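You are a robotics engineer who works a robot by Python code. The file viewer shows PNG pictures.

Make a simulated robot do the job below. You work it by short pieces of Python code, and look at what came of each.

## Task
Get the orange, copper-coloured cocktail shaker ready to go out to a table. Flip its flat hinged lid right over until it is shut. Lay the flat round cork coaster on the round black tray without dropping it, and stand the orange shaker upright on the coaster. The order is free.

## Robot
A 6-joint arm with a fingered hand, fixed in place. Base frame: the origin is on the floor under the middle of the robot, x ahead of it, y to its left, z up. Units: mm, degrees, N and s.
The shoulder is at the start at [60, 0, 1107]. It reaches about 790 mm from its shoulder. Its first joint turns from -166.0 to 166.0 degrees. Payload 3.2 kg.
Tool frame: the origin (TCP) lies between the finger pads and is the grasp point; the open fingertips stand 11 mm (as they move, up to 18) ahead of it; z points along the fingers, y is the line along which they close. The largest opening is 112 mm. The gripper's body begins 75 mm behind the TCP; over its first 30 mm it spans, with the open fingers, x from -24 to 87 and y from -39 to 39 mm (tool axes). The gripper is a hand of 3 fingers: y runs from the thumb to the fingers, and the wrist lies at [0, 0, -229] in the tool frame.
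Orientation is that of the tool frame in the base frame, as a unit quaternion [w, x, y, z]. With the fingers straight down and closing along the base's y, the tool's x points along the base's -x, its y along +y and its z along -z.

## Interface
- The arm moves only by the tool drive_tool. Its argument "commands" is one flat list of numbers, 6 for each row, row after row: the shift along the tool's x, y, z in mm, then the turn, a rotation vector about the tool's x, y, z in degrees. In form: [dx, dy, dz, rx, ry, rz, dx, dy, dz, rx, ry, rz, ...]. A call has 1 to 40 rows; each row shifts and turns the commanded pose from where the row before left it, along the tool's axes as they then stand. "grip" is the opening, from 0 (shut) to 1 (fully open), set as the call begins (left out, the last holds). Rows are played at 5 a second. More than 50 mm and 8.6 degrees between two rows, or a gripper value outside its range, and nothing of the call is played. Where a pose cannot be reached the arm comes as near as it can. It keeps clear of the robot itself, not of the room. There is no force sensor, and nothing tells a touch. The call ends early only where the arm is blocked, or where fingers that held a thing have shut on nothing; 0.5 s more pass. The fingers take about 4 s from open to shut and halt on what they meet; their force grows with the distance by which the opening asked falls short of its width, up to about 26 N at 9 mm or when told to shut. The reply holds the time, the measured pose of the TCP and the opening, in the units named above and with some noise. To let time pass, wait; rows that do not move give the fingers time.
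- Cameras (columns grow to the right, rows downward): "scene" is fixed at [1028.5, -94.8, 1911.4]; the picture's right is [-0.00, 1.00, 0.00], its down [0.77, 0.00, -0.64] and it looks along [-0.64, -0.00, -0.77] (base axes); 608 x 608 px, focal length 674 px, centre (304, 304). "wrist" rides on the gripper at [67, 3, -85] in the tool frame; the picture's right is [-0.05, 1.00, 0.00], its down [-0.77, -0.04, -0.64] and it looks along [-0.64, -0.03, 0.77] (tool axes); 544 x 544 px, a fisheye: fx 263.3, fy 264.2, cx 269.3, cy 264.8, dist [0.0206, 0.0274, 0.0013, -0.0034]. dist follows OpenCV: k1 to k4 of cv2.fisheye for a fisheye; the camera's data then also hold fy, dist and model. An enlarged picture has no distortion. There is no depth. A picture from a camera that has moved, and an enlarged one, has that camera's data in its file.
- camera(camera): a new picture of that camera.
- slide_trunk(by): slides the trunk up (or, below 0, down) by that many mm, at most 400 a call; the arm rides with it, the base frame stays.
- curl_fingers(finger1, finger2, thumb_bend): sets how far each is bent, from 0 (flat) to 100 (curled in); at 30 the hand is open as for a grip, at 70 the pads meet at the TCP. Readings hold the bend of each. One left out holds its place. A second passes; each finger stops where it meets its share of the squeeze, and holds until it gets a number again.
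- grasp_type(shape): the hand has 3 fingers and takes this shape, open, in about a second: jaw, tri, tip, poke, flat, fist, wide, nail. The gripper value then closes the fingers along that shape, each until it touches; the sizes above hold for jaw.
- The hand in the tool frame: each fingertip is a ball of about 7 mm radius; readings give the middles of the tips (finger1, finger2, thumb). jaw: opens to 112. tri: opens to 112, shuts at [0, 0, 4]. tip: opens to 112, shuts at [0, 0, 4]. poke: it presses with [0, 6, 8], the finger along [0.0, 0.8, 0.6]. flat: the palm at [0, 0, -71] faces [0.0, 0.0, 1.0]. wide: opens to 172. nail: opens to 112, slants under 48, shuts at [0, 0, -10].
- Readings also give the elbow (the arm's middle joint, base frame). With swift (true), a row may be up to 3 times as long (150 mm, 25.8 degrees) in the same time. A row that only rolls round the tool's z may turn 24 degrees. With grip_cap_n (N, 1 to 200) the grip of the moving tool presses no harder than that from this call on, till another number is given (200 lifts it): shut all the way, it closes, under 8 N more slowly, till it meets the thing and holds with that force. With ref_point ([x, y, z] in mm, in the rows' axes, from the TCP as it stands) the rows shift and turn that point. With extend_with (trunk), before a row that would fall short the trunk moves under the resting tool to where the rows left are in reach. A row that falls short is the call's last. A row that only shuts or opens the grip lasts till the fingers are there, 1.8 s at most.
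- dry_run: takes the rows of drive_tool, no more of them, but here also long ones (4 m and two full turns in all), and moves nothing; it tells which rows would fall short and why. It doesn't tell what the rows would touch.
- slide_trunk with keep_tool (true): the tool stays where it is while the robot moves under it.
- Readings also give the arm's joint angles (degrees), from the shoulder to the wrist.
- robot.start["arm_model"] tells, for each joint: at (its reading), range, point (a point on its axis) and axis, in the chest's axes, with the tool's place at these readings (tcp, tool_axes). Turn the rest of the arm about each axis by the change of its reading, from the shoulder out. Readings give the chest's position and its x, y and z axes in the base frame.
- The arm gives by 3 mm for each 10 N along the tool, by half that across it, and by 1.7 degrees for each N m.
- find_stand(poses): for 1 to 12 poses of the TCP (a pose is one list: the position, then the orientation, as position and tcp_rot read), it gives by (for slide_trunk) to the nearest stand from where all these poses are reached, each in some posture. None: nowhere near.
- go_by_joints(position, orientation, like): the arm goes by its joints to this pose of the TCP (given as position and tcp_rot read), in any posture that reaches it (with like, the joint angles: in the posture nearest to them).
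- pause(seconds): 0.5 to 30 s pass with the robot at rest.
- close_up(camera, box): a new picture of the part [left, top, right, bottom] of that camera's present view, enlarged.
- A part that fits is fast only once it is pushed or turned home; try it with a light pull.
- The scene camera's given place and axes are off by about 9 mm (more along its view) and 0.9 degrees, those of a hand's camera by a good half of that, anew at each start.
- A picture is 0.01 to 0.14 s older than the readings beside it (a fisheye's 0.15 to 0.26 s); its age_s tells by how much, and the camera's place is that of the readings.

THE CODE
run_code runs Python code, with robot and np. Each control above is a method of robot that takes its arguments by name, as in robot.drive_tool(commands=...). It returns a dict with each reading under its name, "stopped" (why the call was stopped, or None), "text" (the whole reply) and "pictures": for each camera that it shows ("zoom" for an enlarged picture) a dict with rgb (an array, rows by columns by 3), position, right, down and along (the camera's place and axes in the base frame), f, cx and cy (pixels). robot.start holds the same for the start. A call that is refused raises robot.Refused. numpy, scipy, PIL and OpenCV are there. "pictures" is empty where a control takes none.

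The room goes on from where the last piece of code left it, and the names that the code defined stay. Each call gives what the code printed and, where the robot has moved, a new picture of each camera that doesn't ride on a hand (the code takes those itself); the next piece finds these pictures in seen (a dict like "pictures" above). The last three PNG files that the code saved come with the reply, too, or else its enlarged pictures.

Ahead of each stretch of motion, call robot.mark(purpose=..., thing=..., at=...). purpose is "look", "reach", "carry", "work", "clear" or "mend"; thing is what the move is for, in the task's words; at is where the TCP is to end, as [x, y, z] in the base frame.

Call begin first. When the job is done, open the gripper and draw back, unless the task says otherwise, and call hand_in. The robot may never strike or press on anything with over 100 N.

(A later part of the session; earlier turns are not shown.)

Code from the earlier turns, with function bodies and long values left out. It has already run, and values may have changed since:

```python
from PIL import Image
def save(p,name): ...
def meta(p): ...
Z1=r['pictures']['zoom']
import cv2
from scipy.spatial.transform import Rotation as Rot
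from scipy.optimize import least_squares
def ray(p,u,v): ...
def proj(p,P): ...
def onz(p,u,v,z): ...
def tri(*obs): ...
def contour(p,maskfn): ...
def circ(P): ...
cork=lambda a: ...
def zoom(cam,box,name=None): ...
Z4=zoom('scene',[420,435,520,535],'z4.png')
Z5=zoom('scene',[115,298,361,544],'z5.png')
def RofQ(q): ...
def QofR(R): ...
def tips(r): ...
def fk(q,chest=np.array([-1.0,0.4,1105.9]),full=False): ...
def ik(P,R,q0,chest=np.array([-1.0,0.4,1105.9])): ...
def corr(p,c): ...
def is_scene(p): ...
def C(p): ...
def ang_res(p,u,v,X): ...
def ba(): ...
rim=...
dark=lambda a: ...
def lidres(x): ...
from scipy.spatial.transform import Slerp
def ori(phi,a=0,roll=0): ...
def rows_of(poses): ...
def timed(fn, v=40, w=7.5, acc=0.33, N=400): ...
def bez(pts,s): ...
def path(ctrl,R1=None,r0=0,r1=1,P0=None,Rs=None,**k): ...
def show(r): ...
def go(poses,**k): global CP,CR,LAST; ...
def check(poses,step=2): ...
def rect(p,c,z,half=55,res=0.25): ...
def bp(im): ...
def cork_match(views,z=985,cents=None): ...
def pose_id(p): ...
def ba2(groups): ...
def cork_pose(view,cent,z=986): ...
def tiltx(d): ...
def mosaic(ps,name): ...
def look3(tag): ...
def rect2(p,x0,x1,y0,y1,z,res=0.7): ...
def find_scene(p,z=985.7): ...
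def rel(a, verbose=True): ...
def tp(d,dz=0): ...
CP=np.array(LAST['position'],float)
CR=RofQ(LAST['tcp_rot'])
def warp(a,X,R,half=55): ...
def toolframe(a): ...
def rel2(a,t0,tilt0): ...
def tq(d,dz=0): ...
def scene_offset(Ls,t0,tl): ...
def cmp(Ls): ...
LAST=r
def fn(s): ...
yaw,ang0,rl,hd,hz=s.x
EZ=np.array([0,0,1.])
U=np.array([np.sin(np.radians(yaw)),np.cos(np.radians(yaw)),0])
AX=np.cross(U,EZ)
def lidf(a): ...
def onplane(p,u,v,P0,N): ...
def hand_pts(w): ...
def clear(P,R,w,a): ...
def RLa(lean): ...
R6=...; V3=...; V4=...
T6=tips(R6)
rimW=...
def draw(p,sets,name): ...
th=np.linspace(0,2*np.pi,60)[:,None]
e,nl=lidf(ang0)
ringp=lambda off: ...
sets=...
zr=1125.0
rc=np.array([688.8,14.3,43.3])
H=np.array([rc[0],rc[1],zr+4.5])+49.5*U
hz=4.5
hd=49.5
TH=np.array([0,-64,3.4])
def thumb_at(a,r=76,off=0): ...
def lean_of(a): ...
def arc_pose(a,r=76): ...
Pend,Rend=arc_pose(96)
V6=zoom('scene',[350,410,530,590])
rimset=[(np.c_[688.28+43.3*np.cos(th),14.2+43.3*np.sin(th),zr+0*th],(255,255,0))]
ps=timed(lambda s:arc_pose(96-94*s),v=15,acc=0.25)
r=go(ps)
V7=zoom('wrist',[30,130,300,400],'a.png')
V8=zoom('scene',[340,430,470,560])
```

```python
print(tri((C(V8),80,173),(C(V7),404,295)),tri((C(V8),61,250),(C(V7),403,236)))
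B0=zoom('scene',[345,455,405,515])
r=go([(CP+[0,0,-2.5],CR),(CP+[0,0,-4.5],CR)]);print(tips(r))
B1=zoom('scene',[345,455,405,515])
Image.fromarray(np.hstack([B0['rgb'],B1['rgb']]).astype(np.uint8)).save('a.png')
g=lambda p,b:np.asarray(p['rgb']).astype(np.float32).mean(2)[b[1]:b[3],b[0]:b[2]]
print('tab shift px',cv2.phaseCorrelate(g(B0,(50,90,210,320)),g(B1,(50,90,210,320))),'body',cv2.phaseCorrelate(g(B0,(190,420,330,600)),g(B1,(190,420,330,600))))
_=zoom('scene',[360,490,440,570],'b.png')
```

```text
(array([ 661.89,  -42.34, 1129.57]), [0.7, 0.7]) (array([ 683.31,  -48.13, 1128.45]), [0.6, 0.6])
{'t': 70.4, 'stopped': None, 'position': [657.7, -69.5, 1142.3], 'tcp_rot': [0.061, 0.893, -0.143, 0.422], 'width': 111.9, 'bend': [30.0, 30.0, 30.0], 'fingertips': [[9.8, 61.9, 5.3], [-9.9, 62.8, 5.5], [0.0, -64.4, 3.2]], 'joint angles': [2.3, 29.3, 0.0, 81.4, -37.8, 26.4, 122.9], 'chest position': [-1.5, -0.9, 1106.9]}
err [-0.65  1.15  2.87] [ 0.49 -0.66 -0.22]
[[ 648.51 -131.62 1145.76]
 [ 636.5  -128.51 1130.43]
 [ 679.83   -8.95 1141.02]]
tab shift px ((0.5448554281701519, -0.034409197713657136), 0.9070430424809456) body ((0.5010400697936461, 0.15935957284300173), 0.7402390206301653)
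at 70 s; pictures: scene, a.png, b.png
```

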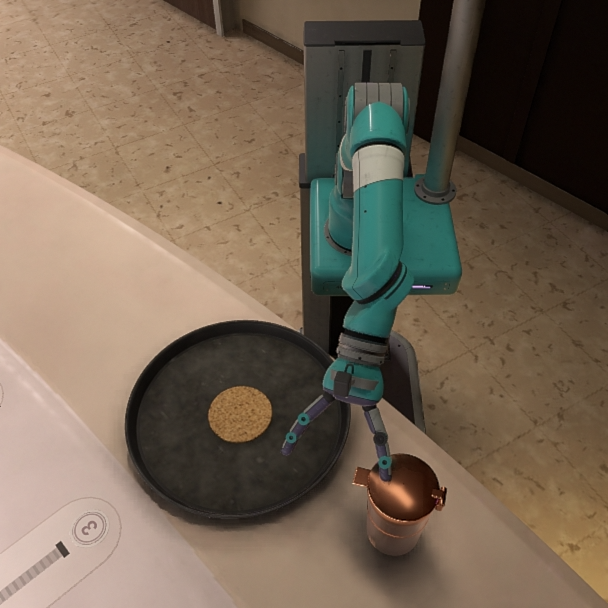

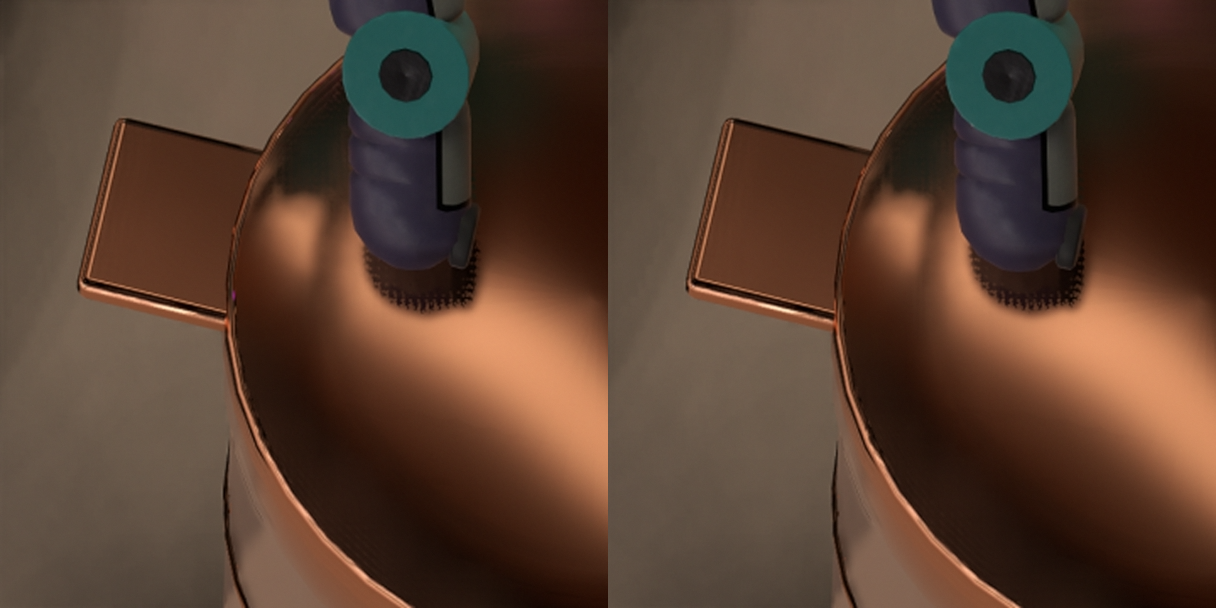

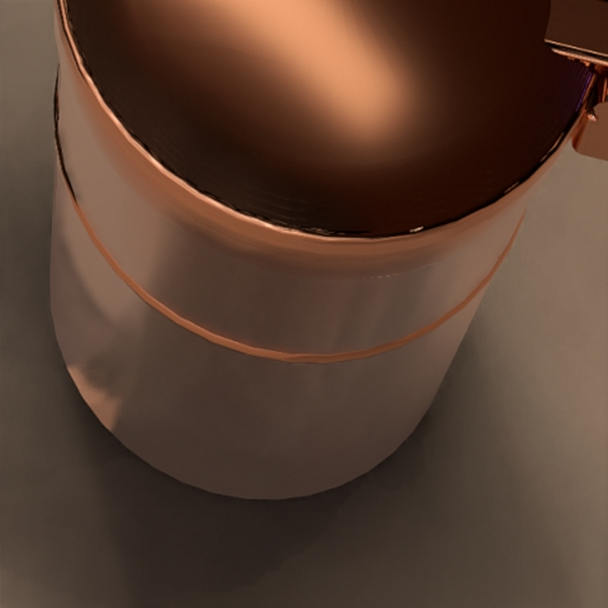

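```python
RG=ori(-20,77);fw=np.array([np.cos(np.radians(-20)),np.sin(np.radians(-20)),0])
AXP=np.array([688.6,14.2,1086.]);PG=AXP+RG[:,2]*8+[0.3,-1.0,1.0]
ps=path([CP+[0,0,45]-fw*8,PG-fw*70+[0,0,80]+U*8,PG-fw*85+[0,0,20]+U*3,PG-RG[:,2]*55-[0,0,6],PG],RG,r0=0.08,r1=0.8,v=25)
def clear2(P,R):
    pts,rad=hand_pts(112);W=pts@R.T+P;d=np.maximum(np.abs((W-(H-[0,0,4]))@np.stack([AX,U,EZ],1))-[13,7,12],0)
    return clear(P,R,112,0)+(round((np.linalg.norm(d,axis=1)-rad).min(),1),)
check(ps,1)
for P,R in ps: print(*clear2(P,R))
RP=ori(-50,77);PP=np.array([505.7,-211.7,1086+9.5])+RP[:,2]*8
ps2=path([PG+[0,0,75],(PG+PP)/2+[0,0,65],PP+[0,0,70],PP],RP,r0=0.1,r1=0.9,P0=PG,Rs=RG,v=30)
check(ps+ps2,3)
print(robot.dry_run(commands=rows_of(ps+ps2))['text'])
```

```text
0 [ 657.3   -69.61 1144.84] [  2.07  29.38   0.    80.33 -37.2   28.13 120.83] 0.0
1 [ 654.   -61.6 1155.1] [  1.01  28.21   0.    80.03 -37.71  30.18 120.64] 0.0
2 [ 648.28  -41.79 1161.  ] [ -1.93  26.25   0.    83.12 -45.63  29.53 130.29] 0.0
3 [ 642.33  -18.48 1158.07] [ -5.85  24.57   0.    89.31 -64.91  27.08 152.95] 0.0
4 [ 637.48    3.13 1148.2 ] [ -9.94  24.37   0.    96.18 -93.88  28.8  183.52] 0.0
5 [ 635.46   20.71 1131.77] [ -13.67   26.75    0.    102.25 -121.21   38.03  208.77] 0.0
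6 [ 641.59   28.8  1110.5 ] [ -15.58   32.34    0.    104.71 -138.64   50.42  221.57] 0.0
7 [ 659.13   24.51 1094.82] [ -14.58   37.49    0.    101.43 -143.71   53.46  224.54] 0.0
8 [ 678.39   17.19 1088.2 ] [ -12.96   40.81    0.     96.46 -143.7    51.21  224.4 ] 0.0
9 [ 690.99   12.45 1085.91] [ -11.97   42.8     0.     92.95 -143.12   49.43  223.85] 0.0
10 [ 696.22   10.53 1085.2 ] [ -11.58   43.62    0.     91.43 -142.78   48.65  223.54] 0.0
0.6 0 9.6 60.5
10.8 0 19.8 55.3
16.8 0 25.8 40.9
14.0 0 23.0 25.8
8.4 0 16.6 20.0
18.7 0 20.7 23.9
26.1 36 25.1 20.9
15.4 36 17.3 15.2
10.7 42 8.1 13.1
7.4 43 3.2 12.3
6.7 44 0.5 11.8
0 [ 657.3   -69.61 1144.84] [  2.07  29.38   0.    80.33 -37.2   28.13 120.83] 0.0
3 [ 642.33  -18.48 1158.07] [ -5.85  24.57   0.    89.31 -64.91  27.08 152.95] 0.0
6 [ 641.59   28.8  1110.5 ] [ -15.58   32.34    0.    104.71 -138.64   50.42  221.57] 0.0
9 [ 690.99   12.45 1085.91] [ -11.97   42.8     0.     92.95 -143.12   49.43  223.85] 0.0
12 [ 692.78    6.3  1106.49] [ -11.12   40.46    0.     92.16 -140.56   46.53  221.59] 0.0
15 [ 648.65  -47.99 1143.05] [  -7.44   30.08    0.    102.38 -137.99   48.08  219.32] 0.0
18 [ 595.78 -113.03 1150.14] [  -3.3    23.93    0.    111.38 -135.34   54.48  217.3 ] 0.0
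21 [ 543.11 -177.82 1140.68] [   2.55   21.1     0.    118.93 -136.22   60.3   219.  ] 0.0
24 [ 511.03 -217.28 1100.16] [   8.38   24.56    0.    125.77 -146.85   65.93  228.73] 0.0
25 [ 510.71 -217.67 1093.7 ] [   8.46   25.6     0.    126.04 -147.92   66.91  229.67] 0.0
would fall short: row 5, 6, 7, 8, 26 (row 5: joint 6 at its end (1 is at the shoulder); short by 10.0 mm and 2.0 degrees; another posture of the arm reaches the last pose; with extend_with the robot looks for a place from which the rows are in reach)
fingertips at the last pose, as now bent (base frame): [[468.0, -263.0, 1102.0], [464.0, -260.0, 1082.0], [561.0, -178.0, 1092.0]]
at 70 s; pictures: scene
```

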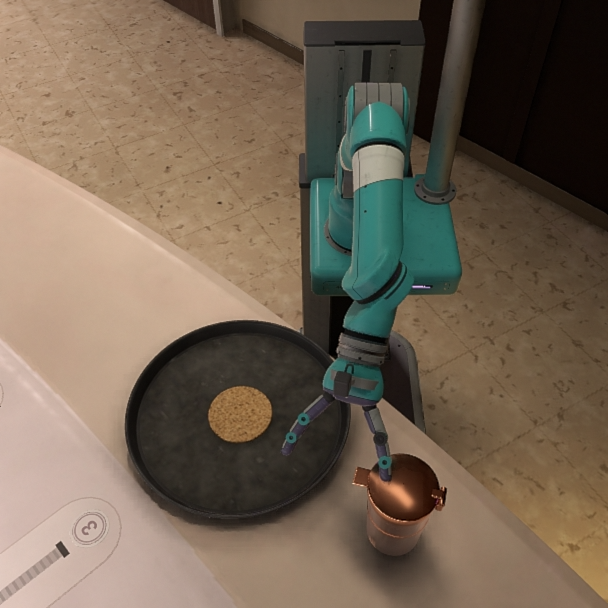

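```python
phi=-2;RG=ori(phi,77);fw=np.array([np.cos(np.radians(phi)),np.sin(np.radians(phi)),0])
AXP=np.array([688.6,14.2,1086.]);PG=AXP+RG[:,2]*1+[0.3,-1.0,1.0]
ch=np.array([-0.9,0.6,1106.8])
qa,_=ik(CP,CR,LAST['joint angles'],ch);qb,_=ik(PG,RG,[-2,39,0,100,10,-45,100],ch);print(qa,qb)
ctrl=[CP,CP+[0,0,50]-fw*8,PG-fw*60+[0,-5,90],PG-fw*85+[0,0,25],PG-RG[:,2]*55-[0,0,6],PG]
ss=np.linspace(0,1,41);Rl=[];q=qa.copy()
for s_ in ss:
    t=np.clip((s_-0.03)/0.9,0,1);t=t*t*(3-2*t);q[4:]=qa[4:]+(qb[4:]-qa[4:])*t;Pq=bez(ctrl,s_)
    def f(x):
        qq=q.copy();qq[[0,1,3]]=x;return fk(qq,ch)[0]-Pq
    q[[0,1,3]]=least_squares(f,q[[0,1,3]]).x;Rl.append(fk(q,ch)[1])
sl_=Slerp(ss,Rot.from_matrix(Rl))
ps=timed(lambda s:(bez(ctrl,s),sl_(min(1,s)).as_matrix()),v=22,w=6,acc=0.3)
check(ps,1)
for P,R in ps: print(*clear2(P,R))
RP=ori(-28,77);PP=np.array([505.7,-211.7,1086+9.5])+RP[:,2]*1
ps2=path([PG+[0,0,75],(PG+PP)/2+[0,0,65],PP+[0,0,70],PP],RP,r0=0.0,r1=1,P0=PG,Rs=RG,v=30)
check(ps+ps2,3)
print(robot.dry_run(commands=rows_of(ps+ps2))['text'])
```

```text
[  2.4   29.74   0.    80.92 -37.48  27.   121.63] [ -2.85  39.15   0.   100.37  18.97 -42.68  95.78]
0 [ 657.57  -70.36 1143.85] [  2.18  29.34   0.    80.88 -37.73  27.18 121.88] 0.0
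1 [ 654.98  -67.13 1153.89] [  1.97  27.9    0.    81.64 -37.42  26.75 121.75] 0.0
2 [ 649.03  -55.02 1164.28] [  1.63  25.13   0.    84.99 -34.49  23.02 120.47] 0.0
3 [ 640.76  -35.56 1165.06] [  1.44  22.11   0.    91.4  -27.81  14.31 117.63] 0.0
4 [ 633.58  -17.42 1156.52] [  1.26  20.42   0.    98.49 -22.13   3.13 116.88] 0.0
5 [ 629.13   -2.57 1141.89] [  0.68  20.55   0.   105.16  -6.27  -9.69 106.66] 0.0
6 [ 630.09    7.94 1123.43] [ -0.62  23.01   0.   110.06   4.01 -23.35 102.38] 0.0
7 [ 640.17   13.09 1105.59] [ -2.24  27.75   0.   111.15  13.41 -35.22  98.2 ] 0.0
8 [ 658.04   14.05 1094.11] [ -3.13  32.87   0.   108.17  18.42 -41.49  95.94] 0.0
9 [ 674.65   13.68 1089.2 ] [ -3.18  36.38   0.   104.17  19.31 -42.62  95.53] 0.0
10 [ 685.41   13.32 1087.35] [ -3.09  38.42   0.   101.36  19.31 -42.61  95.53] 0.0
11 [ 689.87   13.17 1086.78] [ -3.05  39.26   0.   100.17  19.3  -42.6   95.52] 0.0
-0.3 0 8.7 61.1
10.2 0 19.2 60.0
21.8 0 30.8 54.1
24.7 0 33.7 46.2
20.3 0 29.2 43.6
21.2 0 27.2 45.2
24.4 36 27.7 46.5
14.2 36 25.0 38.2
8.0 37 16.7 26.3
4.7 43 9.3 19.7
3.7 45 5.2 18.3
3.4 46 3.8 16.5
0 [ 657.57  -70.36 1143.85] [  2.18  29.34   0.    80.88 -37.73  27.18 121.88] 0.0
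3 [ 640.76  -35.56 1165.06] [  1.44  22.11   0.    91.4  -27.81  14.31 117.63] 0.0
6 [ 630.09    7.94 1123.43] [ -0.62  23.01   0.   110.06   4.01 -23.35 102.38] 0.0
9 [ 674.65   13.68 1089.2 ] [ -3.18  36.38   0.   104.17  19.31 -42.62  95.53] 0.0
12 [ 689.61   12.84 1093.18] [ -3.32  38.43   0.   100.03  20.61 -41.58  94.05] 0.0
15 [ 659.94  -23.62 1137.45] [ -1.63  28.87   0.   106.16  28.44 -38.53  86.58] 0.0
18 [ 608.16  -87.27 1151.11] [  5.53  20.2    0.   117.5   25.07 -41.13  90.7 ] 0.0
21 [ 555.63 -151.84 1147.76] [ 15.19  14.96   0.   126.99  17.98 -45.45  97.94] 0.0
24 [ 510.41 -207.43 1116.1 ] [ 23.61  16.9    0.   134.32  17.8  -56.32 103.59] 0.0
26 [ 506.56 -212.16 1095.28] [ 23.01  20.64   0.   135.47  22.89 -62.3  104.3 ] 0.0
every row is in reach
fingertips at the last pose, as now bent (base frame): [[484.0, -270.0, 1103.0], [479.0, -269.0, 1084.0], [539.0, -157.0, 1094.0]]
at 70 s; pictures: scene
```

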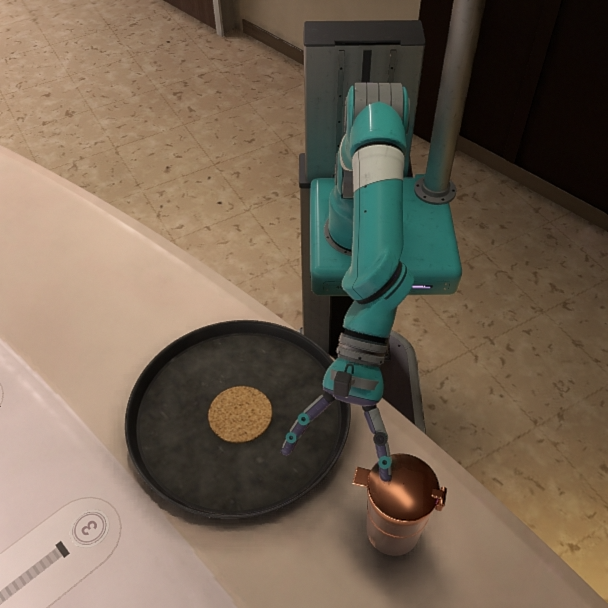

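```python
ps=[(P+[0,0,-2*min(1,max(0,(i-3)/5))],R) for i,(P,R) in enumerate(ps)]
robot.mark(purpose='reach',thing='orange cocktail shaker',at=list(map(float,ps[-1][0])))
r=go(ps);print(tips(r))
W7=robot.camera(camera='wrist')['pictures']['wrist'];save(W7,'w.png')
V9=zoom('scene',[330,420,470,560]);draw(V9,rimset+[(tips(r),(255,255,255))],'b.png')
```

```text
{'t': 73.2, 'stopped': None, 'position': [690.0, 13.6, 1082.6], 'tcp_rot': [0.011, 0.783, -0.013, 0.622], 'width': 112.0, 'bend': [30.0, 30.0, 30.0], 'fingertips': [[9.8, 61.9, 5.3], [-9.9, 62.8, 5.5], [-0.2, -64.0, 4.5]], 'joint angles': [-3.0, 39.4, 0.0, 100.8, 19.2, -43.5, 96.1], 'chest position': [0.2, -1.0, 1107.3]}
err [ 0.13  0.43 -2.18] [-0.06  0.08  0.05]
[[ 695.27  -48.51 1091.01]
 [ 690.98  -49.28 1071.78]
 [ 696.51   77.41 1081.32]]
at 73 s; pictures: scene, w.png, b.png
```

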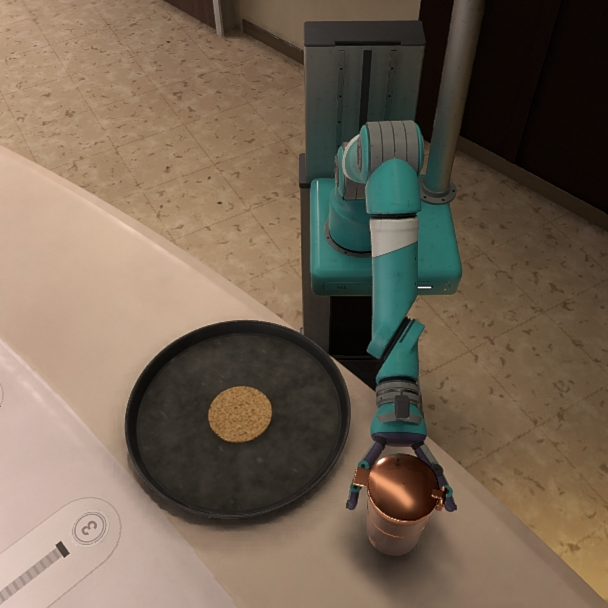

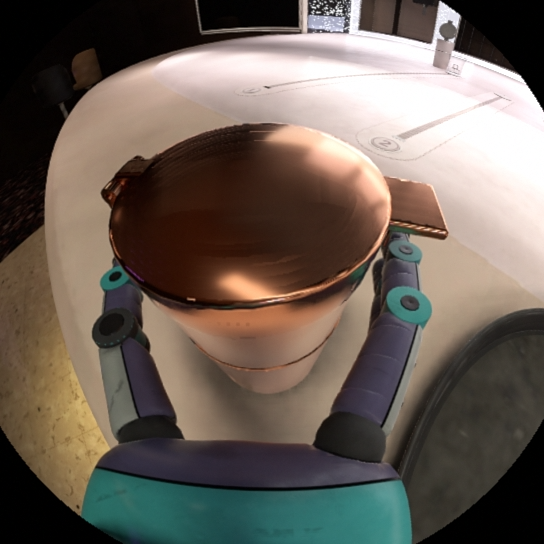

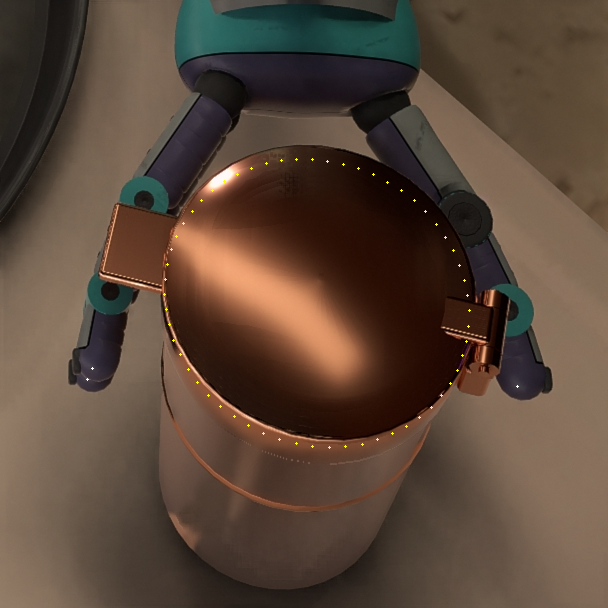

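```python
r=go([(CP,CR)],grip=0,grip_cap_n=20);RGr=r
W8=robot.camera(camera='wrist')['pictures']['wrist']
V10=zoom('scene',[330,420,470,560]);draw(V10,rimset+[(tips(r),(255,255,255))],'b.png')
if 76<r['width']<88:
    robot.mark(purpose='carry',thing='orange cocktail shaker',at=[506.5,-212,1093])
    Pg=CP.copy()
    r=go([(Pg+[0,0,d],CR) for d in (3,9,14)])
    W9=robot.camera(camera='wrist')['pictures']['wrist']
    Image.fromarray(np.hstack([W8['rgb'],W9['rgb']]).astype(np.uint8)).save('a.png')
else: save(W8,'a.png')
```

```text
{'t': 75.5, 'stopped': None, 'position': [690.0, 13.6, 1082.6], 'tcp_rot': [0.012, 0.782, -0.014, 0.623], 'width': 77.1, 'bend': [43.0, 43.0, 43.0], 'fingertips': [[9.5, 45.9, 5.5], [-9.7, 44.5, 4.8], [0.3, -46.5, 4.2]], 'joint angles': [-2.9, 39.4, 0.0, 100.8, 19.1, -43.5, 96.1], 'chest position': [0.3, -1.1, 1107.3]}
err [ 0.13  0.43 -2.18] [-0.08 -0.09 -0.11]
{'t': 76.3, 'stopped': None, 'position': [689.0, 13.7, 1096.5], 'tcp_rot': [0.011, 0.782, -0.013, 0.623], 'width': 76.6, 'bend': [43.0, 43.0, 43.0], 'fingertips': [[9.5, 45.9, 5.5], [-9.7, 44.5, 4.8], [0.3, -46.5, 4.2]], 'joint angles': [-3.0, 37.5, 0.0, 100.6, 18.9, -41.0, 94.9], 'chest position': [0.2, -1.0, 1107.3]}
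err [-0.87  0.53 -2.28] [-0.06 -0.09  0.05]
at 76 s; pictures: scene, b.png, a.png
```

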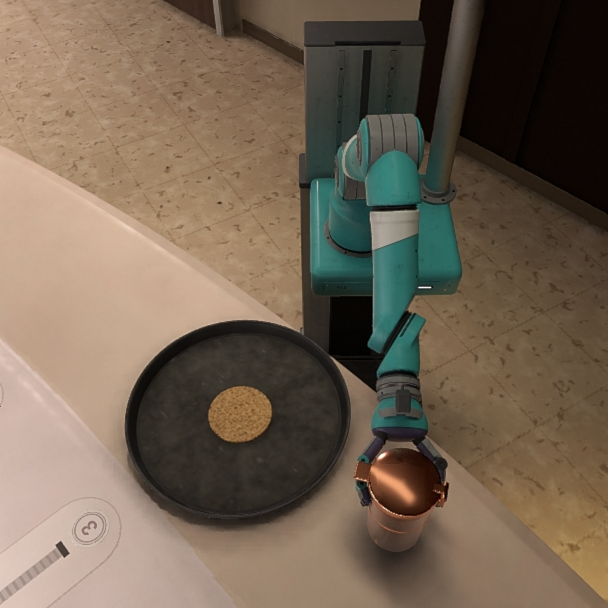

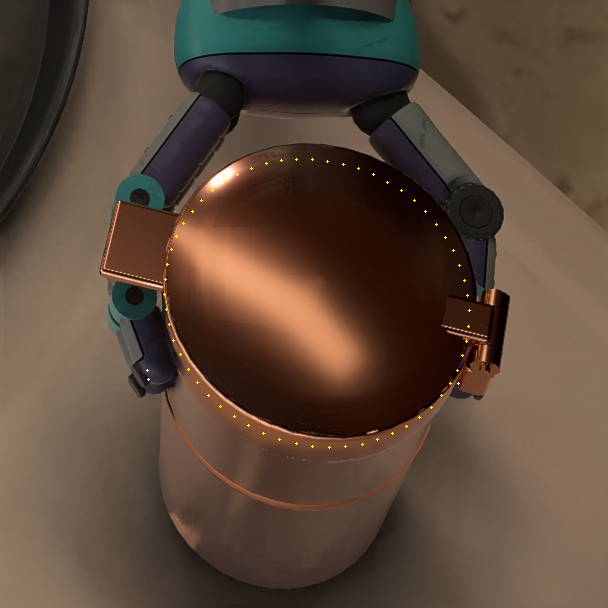

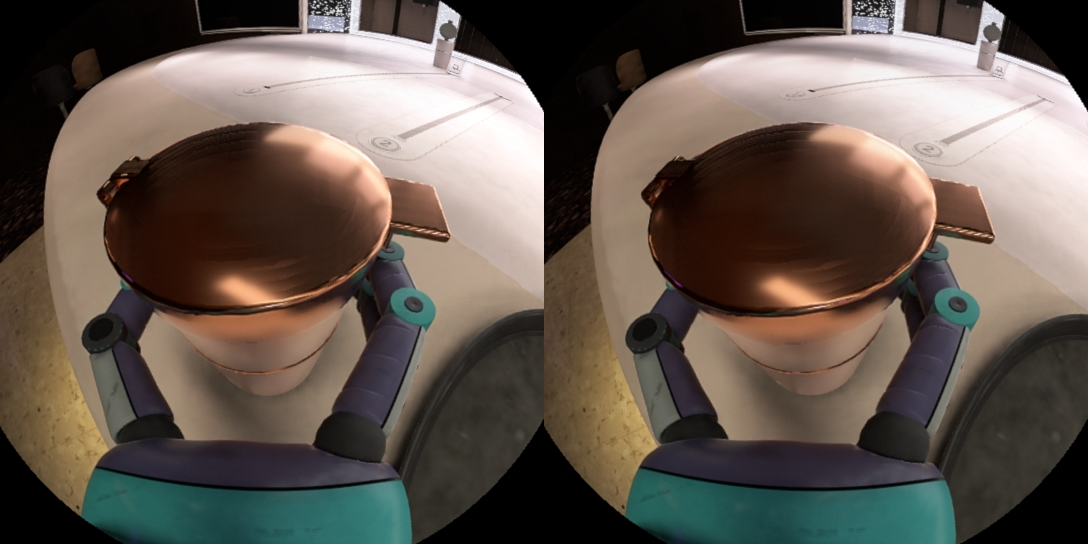

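```python
PP=np.array([506.9,-214.0,1094.5])
ps=path([Pg+[0,0,65],(Pg+PP)/2+[0,0,65],PP+[0,0,60],PP+[0,0,7]],RP,v=30,acc=0.25)
check(ps,2);print(robot.dry_run(commands=rows_of(ps))['text'])
r=go(ps)
W10=robot.camera(camera='wrist')['pictures']['wrist'];save(W10,'w.png')
V11=zoom('wrist',[185,295,335,445],'a.png')
V12=zoom('scene',[180,325,305,450],'b.png')
```

```text
0 [ 689.53   12.74 1103.75] [ -3.38  36.9    0.   100.23  20.76 -40.07  93.07] 0.0
2 [ 676.3    -3.69 1125.79] [ -3.17  32.41   0.   102.87  27.01 -38.62  87.7 ] 0.0
4 [ 643.15  -44.84 1140.83] [  0.46  25.88   0.   110.72  27.93 -40.25  88.11] 0.0
6 [ 607.39  -89.24 1146.2 ] [  5.83  20.55   0.   118.43  24.68 -42.56  91.87] 0.0
8 [ 571.46 -133.84 1145.54] [ 12.38  16.67   0.   125.06  19.87 -45.3   96.65] 0.0
10 [ 535.92 -177.97 1137.5 ] [ 19.61  14.81   0.   130.6   15.61 -49.4  101.4 ] 0.0
12 [ 510.6  -209.41 1117.26] [ 24.06  16.68   0.   134.42  17.23 -56.17 103.81] 0.0
14 [ 506.9 -214.  1101.5] [ 23.46  19.46   0.   135.39  21.96 -60.76 103.89] 0.0
every row is in reach
fingertips at the last pose, as now bent (base frame): [[492.0, -256.0, 1109.0], [488.0, -254.0, 1090.0], [532.0, -174.0, 1100.0]]
{'t': 79.7, 'stopped': None, 'position': [506.5, -213.4, 1101.4], 'tcp_rot': [0.153, 0.759, -0.19, 0.604], 'width': 76.2, 'bend': [43.0, 43.0, 43.0], 'fingertips': [[9.5, 45.9, 5.5], [-9.7, 44.5, 4.8], [0.3, -46.5, 4.2]], 'joint angles': [23.3, 19.4, 0.0, 135.3, 22.3, -60.7, 103.6], 'chest position': [0.4, -1.0, 1107.3]}
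err [-0.4  0.6 -0.1] [-0.17  0.02 -0.23]
at 80 s; pictures: scene, w.png, a.png, b.png
```

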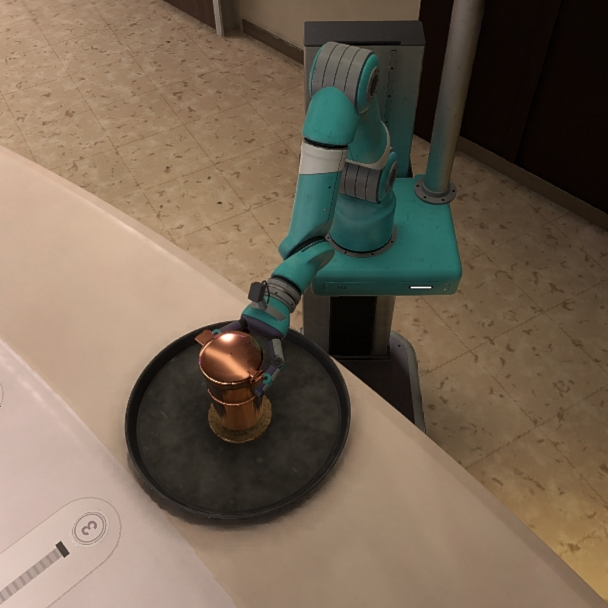

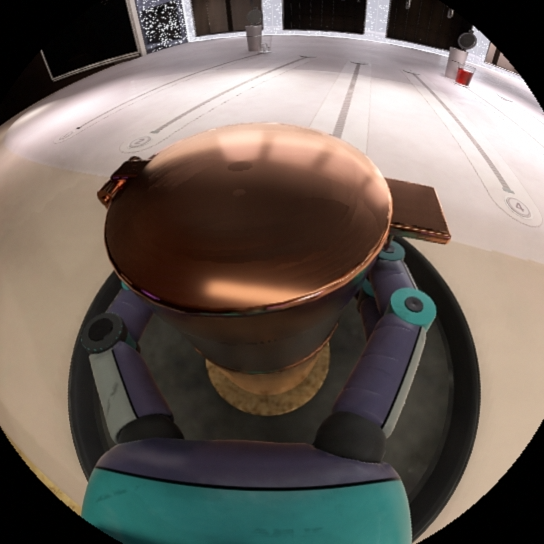

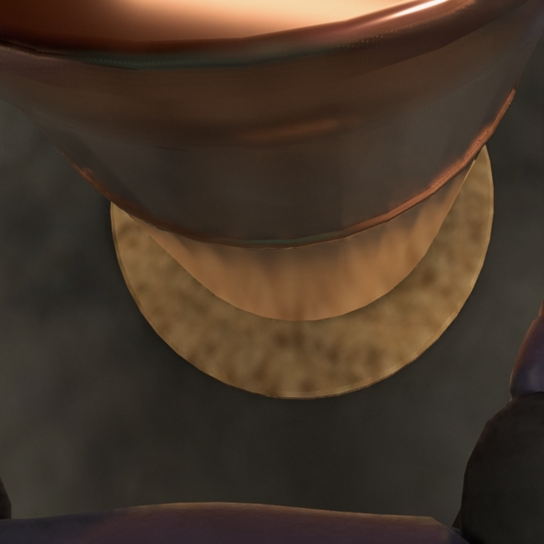

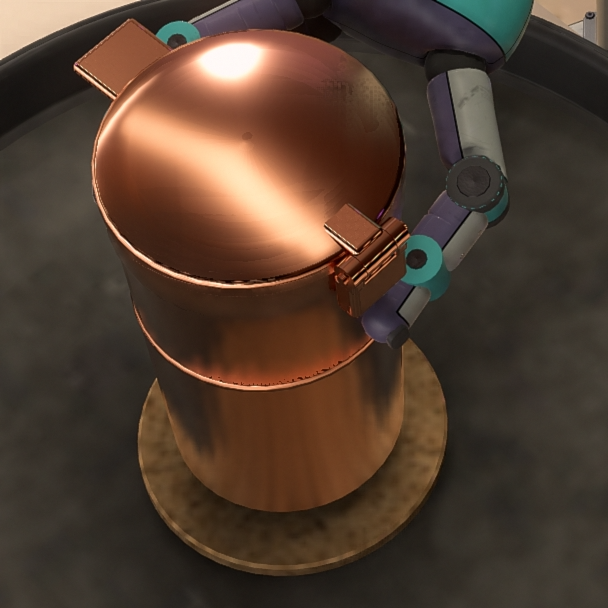

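```python
def fit3(sets,x0):
    def f(x): return np.concatenate([[np.hypot(*(onz(C(p),u,v,x[2])[:2]-x[:2]))-x[3] for u,v in pts] for p,pts in sets])
    s=least_squares(f,x0);return s.x
bs=fit3([(V11,[(185,270),(220,299),(260,316),(300,321),(340,315),(380,297),(415,268)]),(V12,[(186,465),(205,487),(240,506),(285,513),(330,504),(365,483),(390,453)])],[506,-212,1000,37])
co=fit3([(V11,[(112,230),(130,288),(170,345),(230,385),(300,398),(370,384),(430,345),(475,280),(494,210)]),(V12,[(139,440),(148,490),(180,533),(230,561),(285,569),(345,557),(400,523),(436,475),(447,420),(430,365)])],[506,-212,990,49])
print(bs,co)
gap=float(np.clip(bs[2]-co[2],8,11));dxy=np.clip(co[:2]-bs[:2],-4,4)
Pd=CP+np.r_[dxy,-(gap+9.1)/2-1.2]
robot.mark(purpose='carry',thing='orange cocktail shaker',at=list(map(float,Pd)))
r=go([(CP+np.r_[dxy*a,(Pd[2]-CP[2])*b],CR) for a,b in ((0.6,0.25),(1,0.6),(1,0.87),(1,1))])
V13=zoom('wrist',[185,295,335,445],'a.png')
V14=zoom('scene',[195,370,285,460],'b.png')
```

```text
[ 506.8  -212.27 1004.39   36.94] [ 506.85 -211.93  991.34   49.52]
{'t': 80.6, 'stopped': None, 'position': [506.4, -214.4, 1092.7], 'tcp_rot': [0.151, 0.758, -0.188, 0.606], 'width': 76.2, 'bend': [43.0, 43.0, 43.0], 'fingertips': [[9.5, 45.9, 5.5], [-9.7, 44.5, 4.8], [0.3, -46.5, 4.2]], 'joint angles': [23.4, 21.3, 0.0, 135.6, 22.9, -63.7, 104.9], 'chest position': [-0.1, -1.0, 1107.4]}
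err [-0.55 -0.75  2.45] [-0.19 -0.23  0.09]
at 81 s; pictures: scene, a.png, b.png
```

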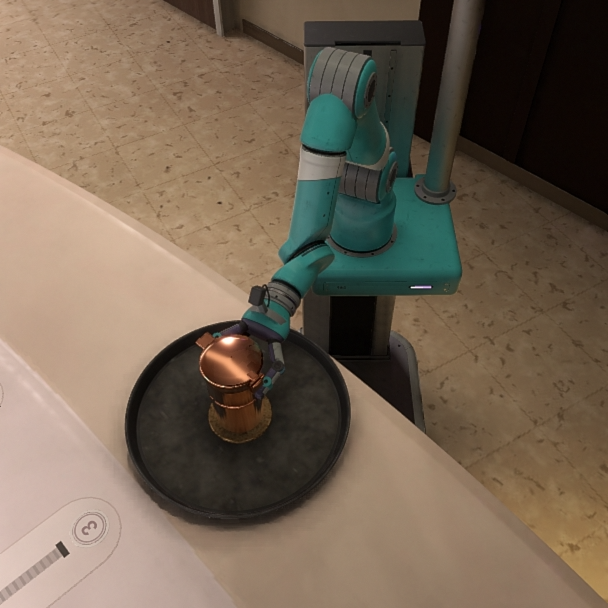

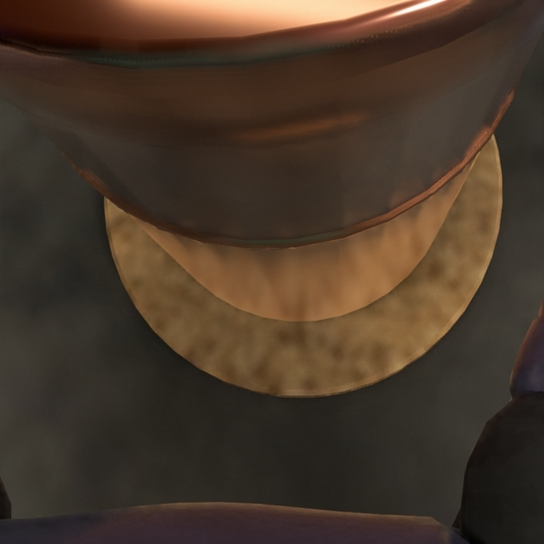

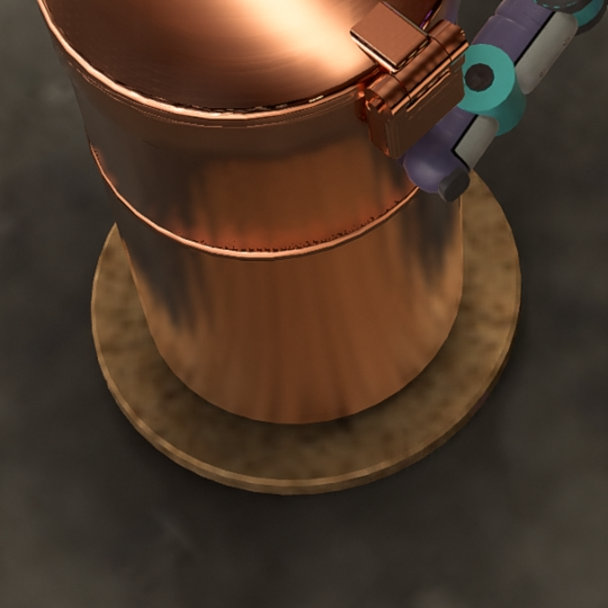

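```python
bk=np.array([np.cos(np.radians(-28)),np.sin(np.radians(-28)),0])
Pf=CP-bk*115+[0,0,85]
ps=path([CP-CR[:,2]*60,CP-bk*100+[0,0,35],Pf],ori(-28,70),r0=0.35,r1=1,v=28)
check(ps,1);dr=robot.dry_run(commands=rows_of(ps))['text'];print(dr)
robot.mark(purpose='clear',thing='orange cocktail shaker',at=list(map(float,Pf)))
r=go([(CP,CR)],grip=1)
if 'every row' in dr and r['width']>105:
    r=go(ps)
save(robot.camera(camera='wrist')['pictures']['wrist'],'w.png')
V15=zoom('scene',[180,325,305,450],'b.png')
```

```text
0 [ 502.25 -211.15 1091.51] [ 23.28  20.82   0.   136.94  23.07 -64.26 105.25] 0.0
1 [ 490.9  -205.12 1094.88] [ 23.04  18.68   0.   139.78  23.58 -65.12 105.5 ] 0.0
2 [ 473.16 -195.69 1101.35] [ 22.61  14.95   0.   144.07  24.26 -65.8  105.6 ] 0.0
3 [ 454.01 -185.51 1110.83] [ 22.06  10.03   0.   148.33  24.69 -64.96 105.  ] 0.0
4 [ 436.38 -176.13 1123.52] [ 21.5    2.98   0.   150.99  23.73 -57.88 101.71] 0.0
5 [ 421.46 -168.2  1140.05] [ 21.    -5.43   0.   151.27  22.45 -45.24  95.51] 0.0
6 [ 411.45 -162.88 1157.81] [ 20.64 -12.16   0.   149.85  23.04 -33.61  88.33] 0.0
7 [ 406.9  -160.46 1170.05] [ 20.44 -15.53   0.   148.6   24.76 -27.76  83.36] 0.0
8 [ 405.41 -159.66 1175.25] [ 20.37 -16.72   0.   148.08  25.73 -25.83  81.32] 0.0
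would fall short: row 4, 5, 6 (row 4: joint 3 at its end (1 is at the shoulder); short by 9.0 mm and 0.0 degrees; the last pose is in reach with the trunk moved by -50.0 mm; with extend_with the robot looks for a place from which the rows are in reach)
fingertips at the last pose, as now bent (base frame): [[391.0, -202.0, 1182.0], [385.0, -199.0, 1163.0], [430.0, -120.0, 1173.0]]
{'t': 82.0, 'stopped': None, 'position': [505.7, -213.3, 1089.2], 'tcp_rot': [0.152, 0.759, -0.189, 0.604], 'width': 111.3, 'bend': [30.0, 30.0, 30.0], 'fingertips': [[10.1, 62.5, 4.4], [-9.9, 61.9, 4.3], [-0.8, -64.0, 3.4]], 'joint angles': [23.4, 21.7, 0.0, 135.7, 23.1, -63.9, 104.9], 'chest position': [0.2, -1.1, 1107.3]}
err [-1.25  0.35 -1.05] [-0.15  0.01 -0.08]
at 82 s; pictures: scene, w.png, b.png
```

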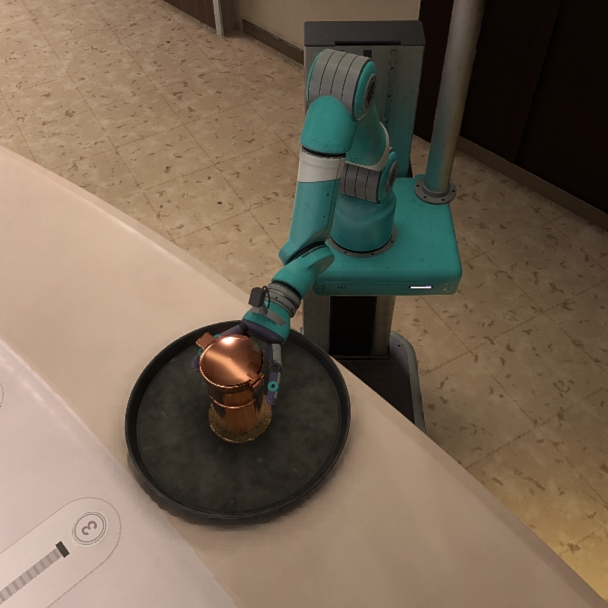

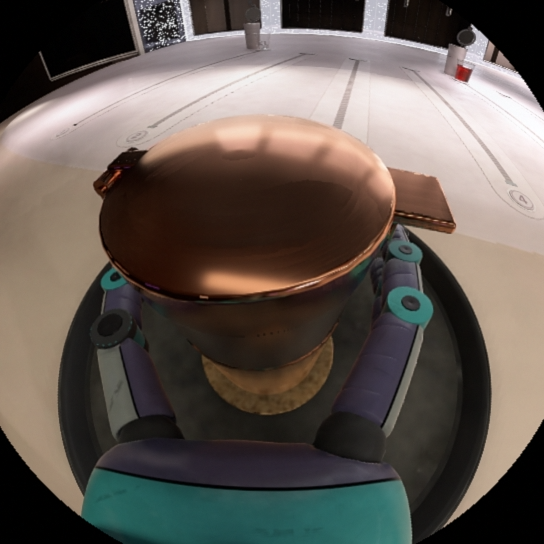

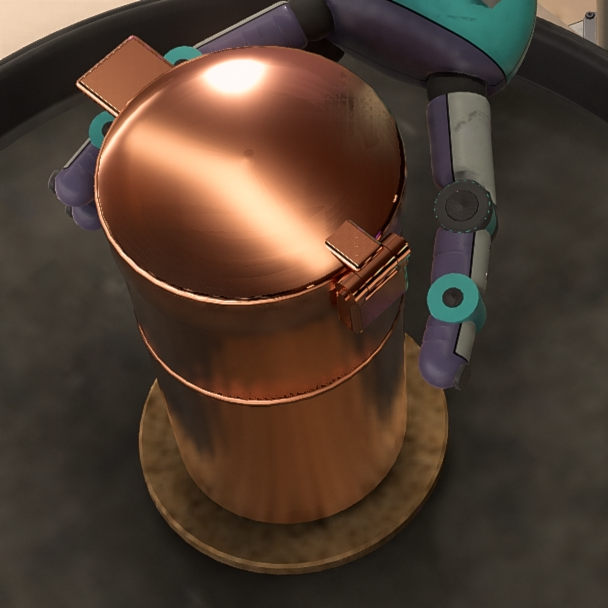

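```python
Pf=CP-bk*95+[0,0,150]
ps=path([CP-CR[:,2]*62,CP-bk*74+[0,0,14],CP-bk*72+[0,0,60],Pf],ori(-28,77),v=28)
check(ps,1);print([(round(float((CP-P)@bk)),round(float(P[2]))) for P,R in ps]);dr=robot.dry_run(commands=rows_of(ps))['text'];print(dr)
ok=all((P[2]<1110) or ((CP-P)@bk>50) for P,R in ps)
if 'every row' in dr and ok:
    robot.mark(purpose='clear',thing='orange cocktail shaker',at=list(map(float,Pf)))
    r=go(ps)
    V16=zoom('wrist',[150,200,390,440],'a.png')
    V15=zoom('scene',[180,325,305,450],'b.png')
    Z10=zoom('scene',[115,298,361,544])
    Image.fromarray(np.hstack([Z5['rgb'],Z10['rgb']]).astype(np.uint8)).save('c.png')
```

```text
0 [ 501.6  -210.81 1091.64] [ 23.27  20.66   0.   137.17  23.1  -64.35 105.28] 0.0
1 [ 488.64 -203.92 1095.05] [ 22.99  18.29   0.   140.43  23.72 -65.44 105.61] 0.0
2 [ 468.42 -193.17 1101.97] [ 22.49  14.1    0.   145.3   24.52 -66.28 105.76] 0.0
3 [ 450.3  -183.53 1118.59] [ 21.95   7.64   0.   148.86  24.31 -62.82 103.99] 0.0
4 [ 441.83 -179.03 1143.59] [ 21.66   0.56   0.   148.93  22.95 -54.51 100.02] 0.0
5 [ 436.73 -176.32 1169.83] [ 21.46  -5.72   0.   147.38  21.95 -45.37  95.36] 0.0
6 [ 432.02 -173.82 1196.17] [ 21.28 -11.21   0.   145.07  21.99 -36.42  90.02] 0.0
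7 [ 427.5  -171.41 1219.57] [ 21.09 -15.48   0.   142.59  23.5  -28.82  84.13] 0.0
8 [ 424.41 -169.77 1234.23] [ 20.95 -17.88   0.   140.86  25.65 -24.28  79.42] 0.0
9 [ 423.07 -169.05 1240.25] [ 20.89 -18.81   0.   140.11  26.94 -22.48  77.12] 0.0
[(6, 1092), (21, 1095), (44, 1102), (64, 1119), (74, 1144), (80, 1170), (85, 1196), (90, 1220), (93, 1234), (95, 1240)]
would fall short: row 4 (row 4: joint 3 at its end (1 is at the shoulder); short by 15.0 mm and 0.0 degrees; another posture of the arm reaches the last pose; with extend_with the robot looks for a place from which the rows are in reach)
fingertips at the last pose, as now bent (base frame): [[399.0, -226.0, 1248.0], [395.0, -224.0, 1229.0], [455.0, -113.0, 1239.0]]
at 82 s; pictures: scene
```

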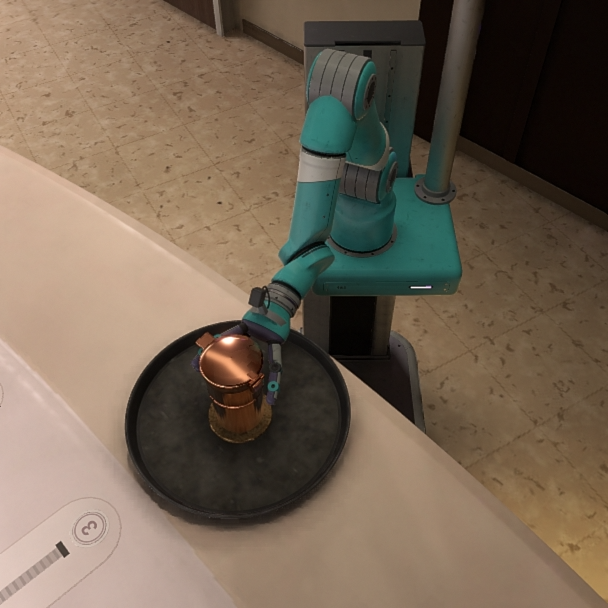

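```python
Pf=CP-bk*85+[0,0,120]
ps=path([CP-bk*55+[0,0,4],CP-bk*70+[0,0,14],CP-bk*66+[0,0,55],Pf],ori(-28,65),r0=0.0,r1=0.5,v=24)
check(ps,1);print([(round(float((CP-P)@bk)),round(float(P[2]))) for P,R in ps]);dr=robot.dry_run(commands=rows_of(ps))['text'];print(dr)
ok=all((P[2]<1106) or ((CP-P)@bk>50) for P,R in ps)
if 'every row' in dr and ok:
    robot.mark(purpose='clear',thing='orange cocktail shaker',at=list(map(float,Pf)))
    r=go(ps)
    V16=zoom('wrist',[150,130,390,370],'a.png')
    V15=zoom('scene',[180,325,305,450],'b.png')
    Z10=zoom('scene',[115,298,361,544])
    Image.fromarray(np.hstack([Z5['rgb'],Z10['rgb']]).astype(np.uint8)).save('c.png')
```

```text
0 [ 502.34 -211.2  1090.66] [ 23.28  20.89   0.   136.98  23.07 -64.3  105.28] 0.0
1 [ 491.18 -205.27 1092.04] [ 23.07  18.53   0.   139.52  23.08 -63.4  104.89] 0.0
2 [ 473.81 -196.03 1096.43] [ 22.75  12.67   0.   142.14  21.4  -54.92 101.52] 0.0
3 [ 457.34 -187.28 1108.78] [ 22.52   4.36   0.   141.81  19.04 -37.67  93.99] 0.0
4 [ 448.6  -182.63 1128.99] [ 22.32  -1.19   0.   141.16  19.57 -29.37  88.9 ] 0.0
5 [ 443.94 -180.15 1151.02] [ 22.18  -5.52   0.   139.62  21.6  -22.77  83.25] 0.0
6 [ 439.96 -178.04 1173.23] [ 22.05  -9.27   0.   137.49  26.73 -16.35  74.63] 0.0
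7 [ 436.01 -175.94 1192.92] [ 21.91 -12.29   0.   135.37  37.73 -11.17  60.83] 0.0
8 [ 433.16 -174.42 1205.22] [ 21.81 -14.07   0.   133.96  51.93  -8.5   45.18] 0.0
9 [ 431.9  -173.75 1210.25] [ 21.76 -14.78   0.   133.37  60.53  -7.66  36.11] 0.0
[(5, 1091), (18, 1092), (38, 1096), (56, 1109), (66, 1129), (71, 1151), (76, 1173), (80, 1193), (84, 1205), (85, 1210)]
every row is in reach
fingertips at the last pose, as now bent (base frame): [[410.0, -231.0, 1217.0], [402.0, -227.0, 1199.0], [464.0, -118.0, 1208.0]]
{'t': 84.5, 'stopped': None, 'position': [431.9, -171.7, 1209.2], 'tcp_rot': [0.131, 0.818, -0.204, 0.521], 'width': 111.3, 'bend': [30.0, 30.0, 30.0], 'fingertips': [[10.1, 62.5, 4.4], [-9.9, 61.9, 4.3], [-0.8, -64.0, 3.4]], 'joint angles': [21.5, -14.6, 0.0, 133.3, 61.2, -8.0, 35.7], 'chest position': [0.2, -1.1, 1107.3]}
err [ 0.    2.05 -1.05] [-0.09  0.04 -0.07]
at 84 s; pictures: scene, a.png, b.png, c.png
```

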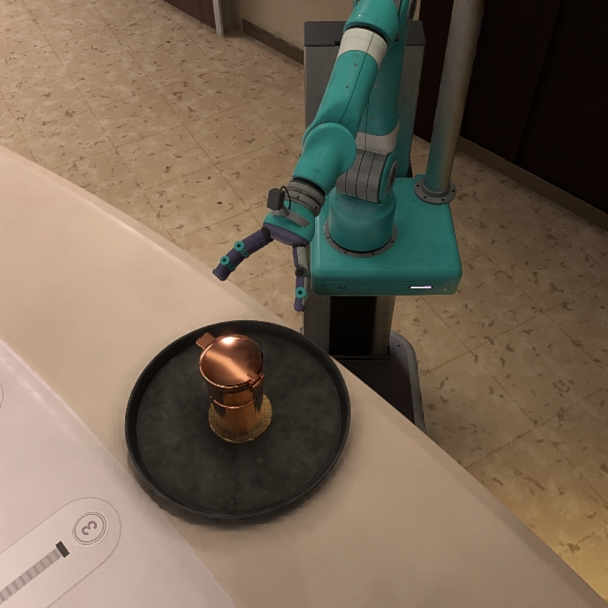

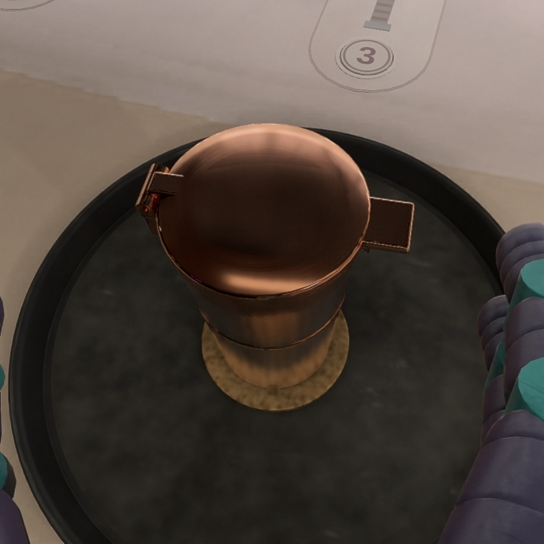

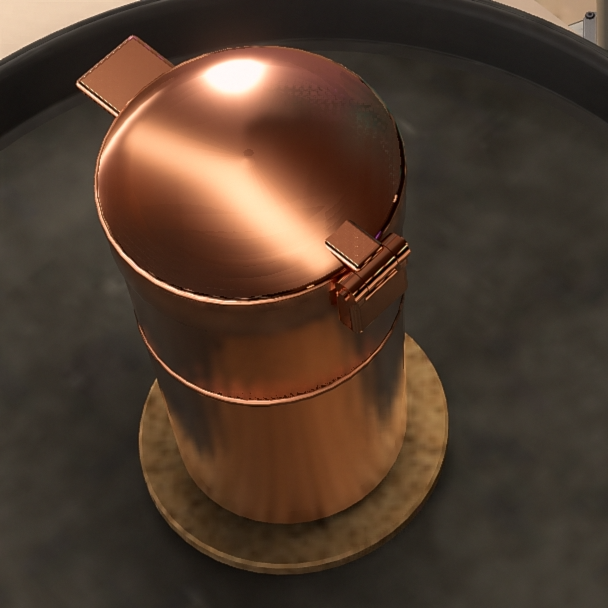

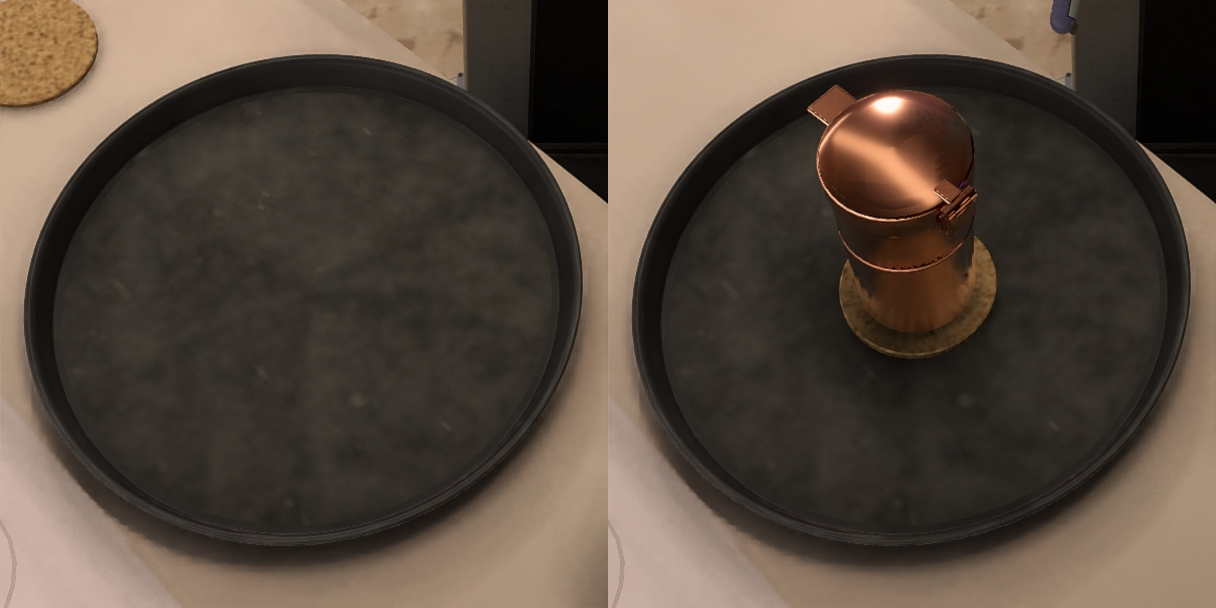

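Request:
hand_in()

```text
Handed in.
```

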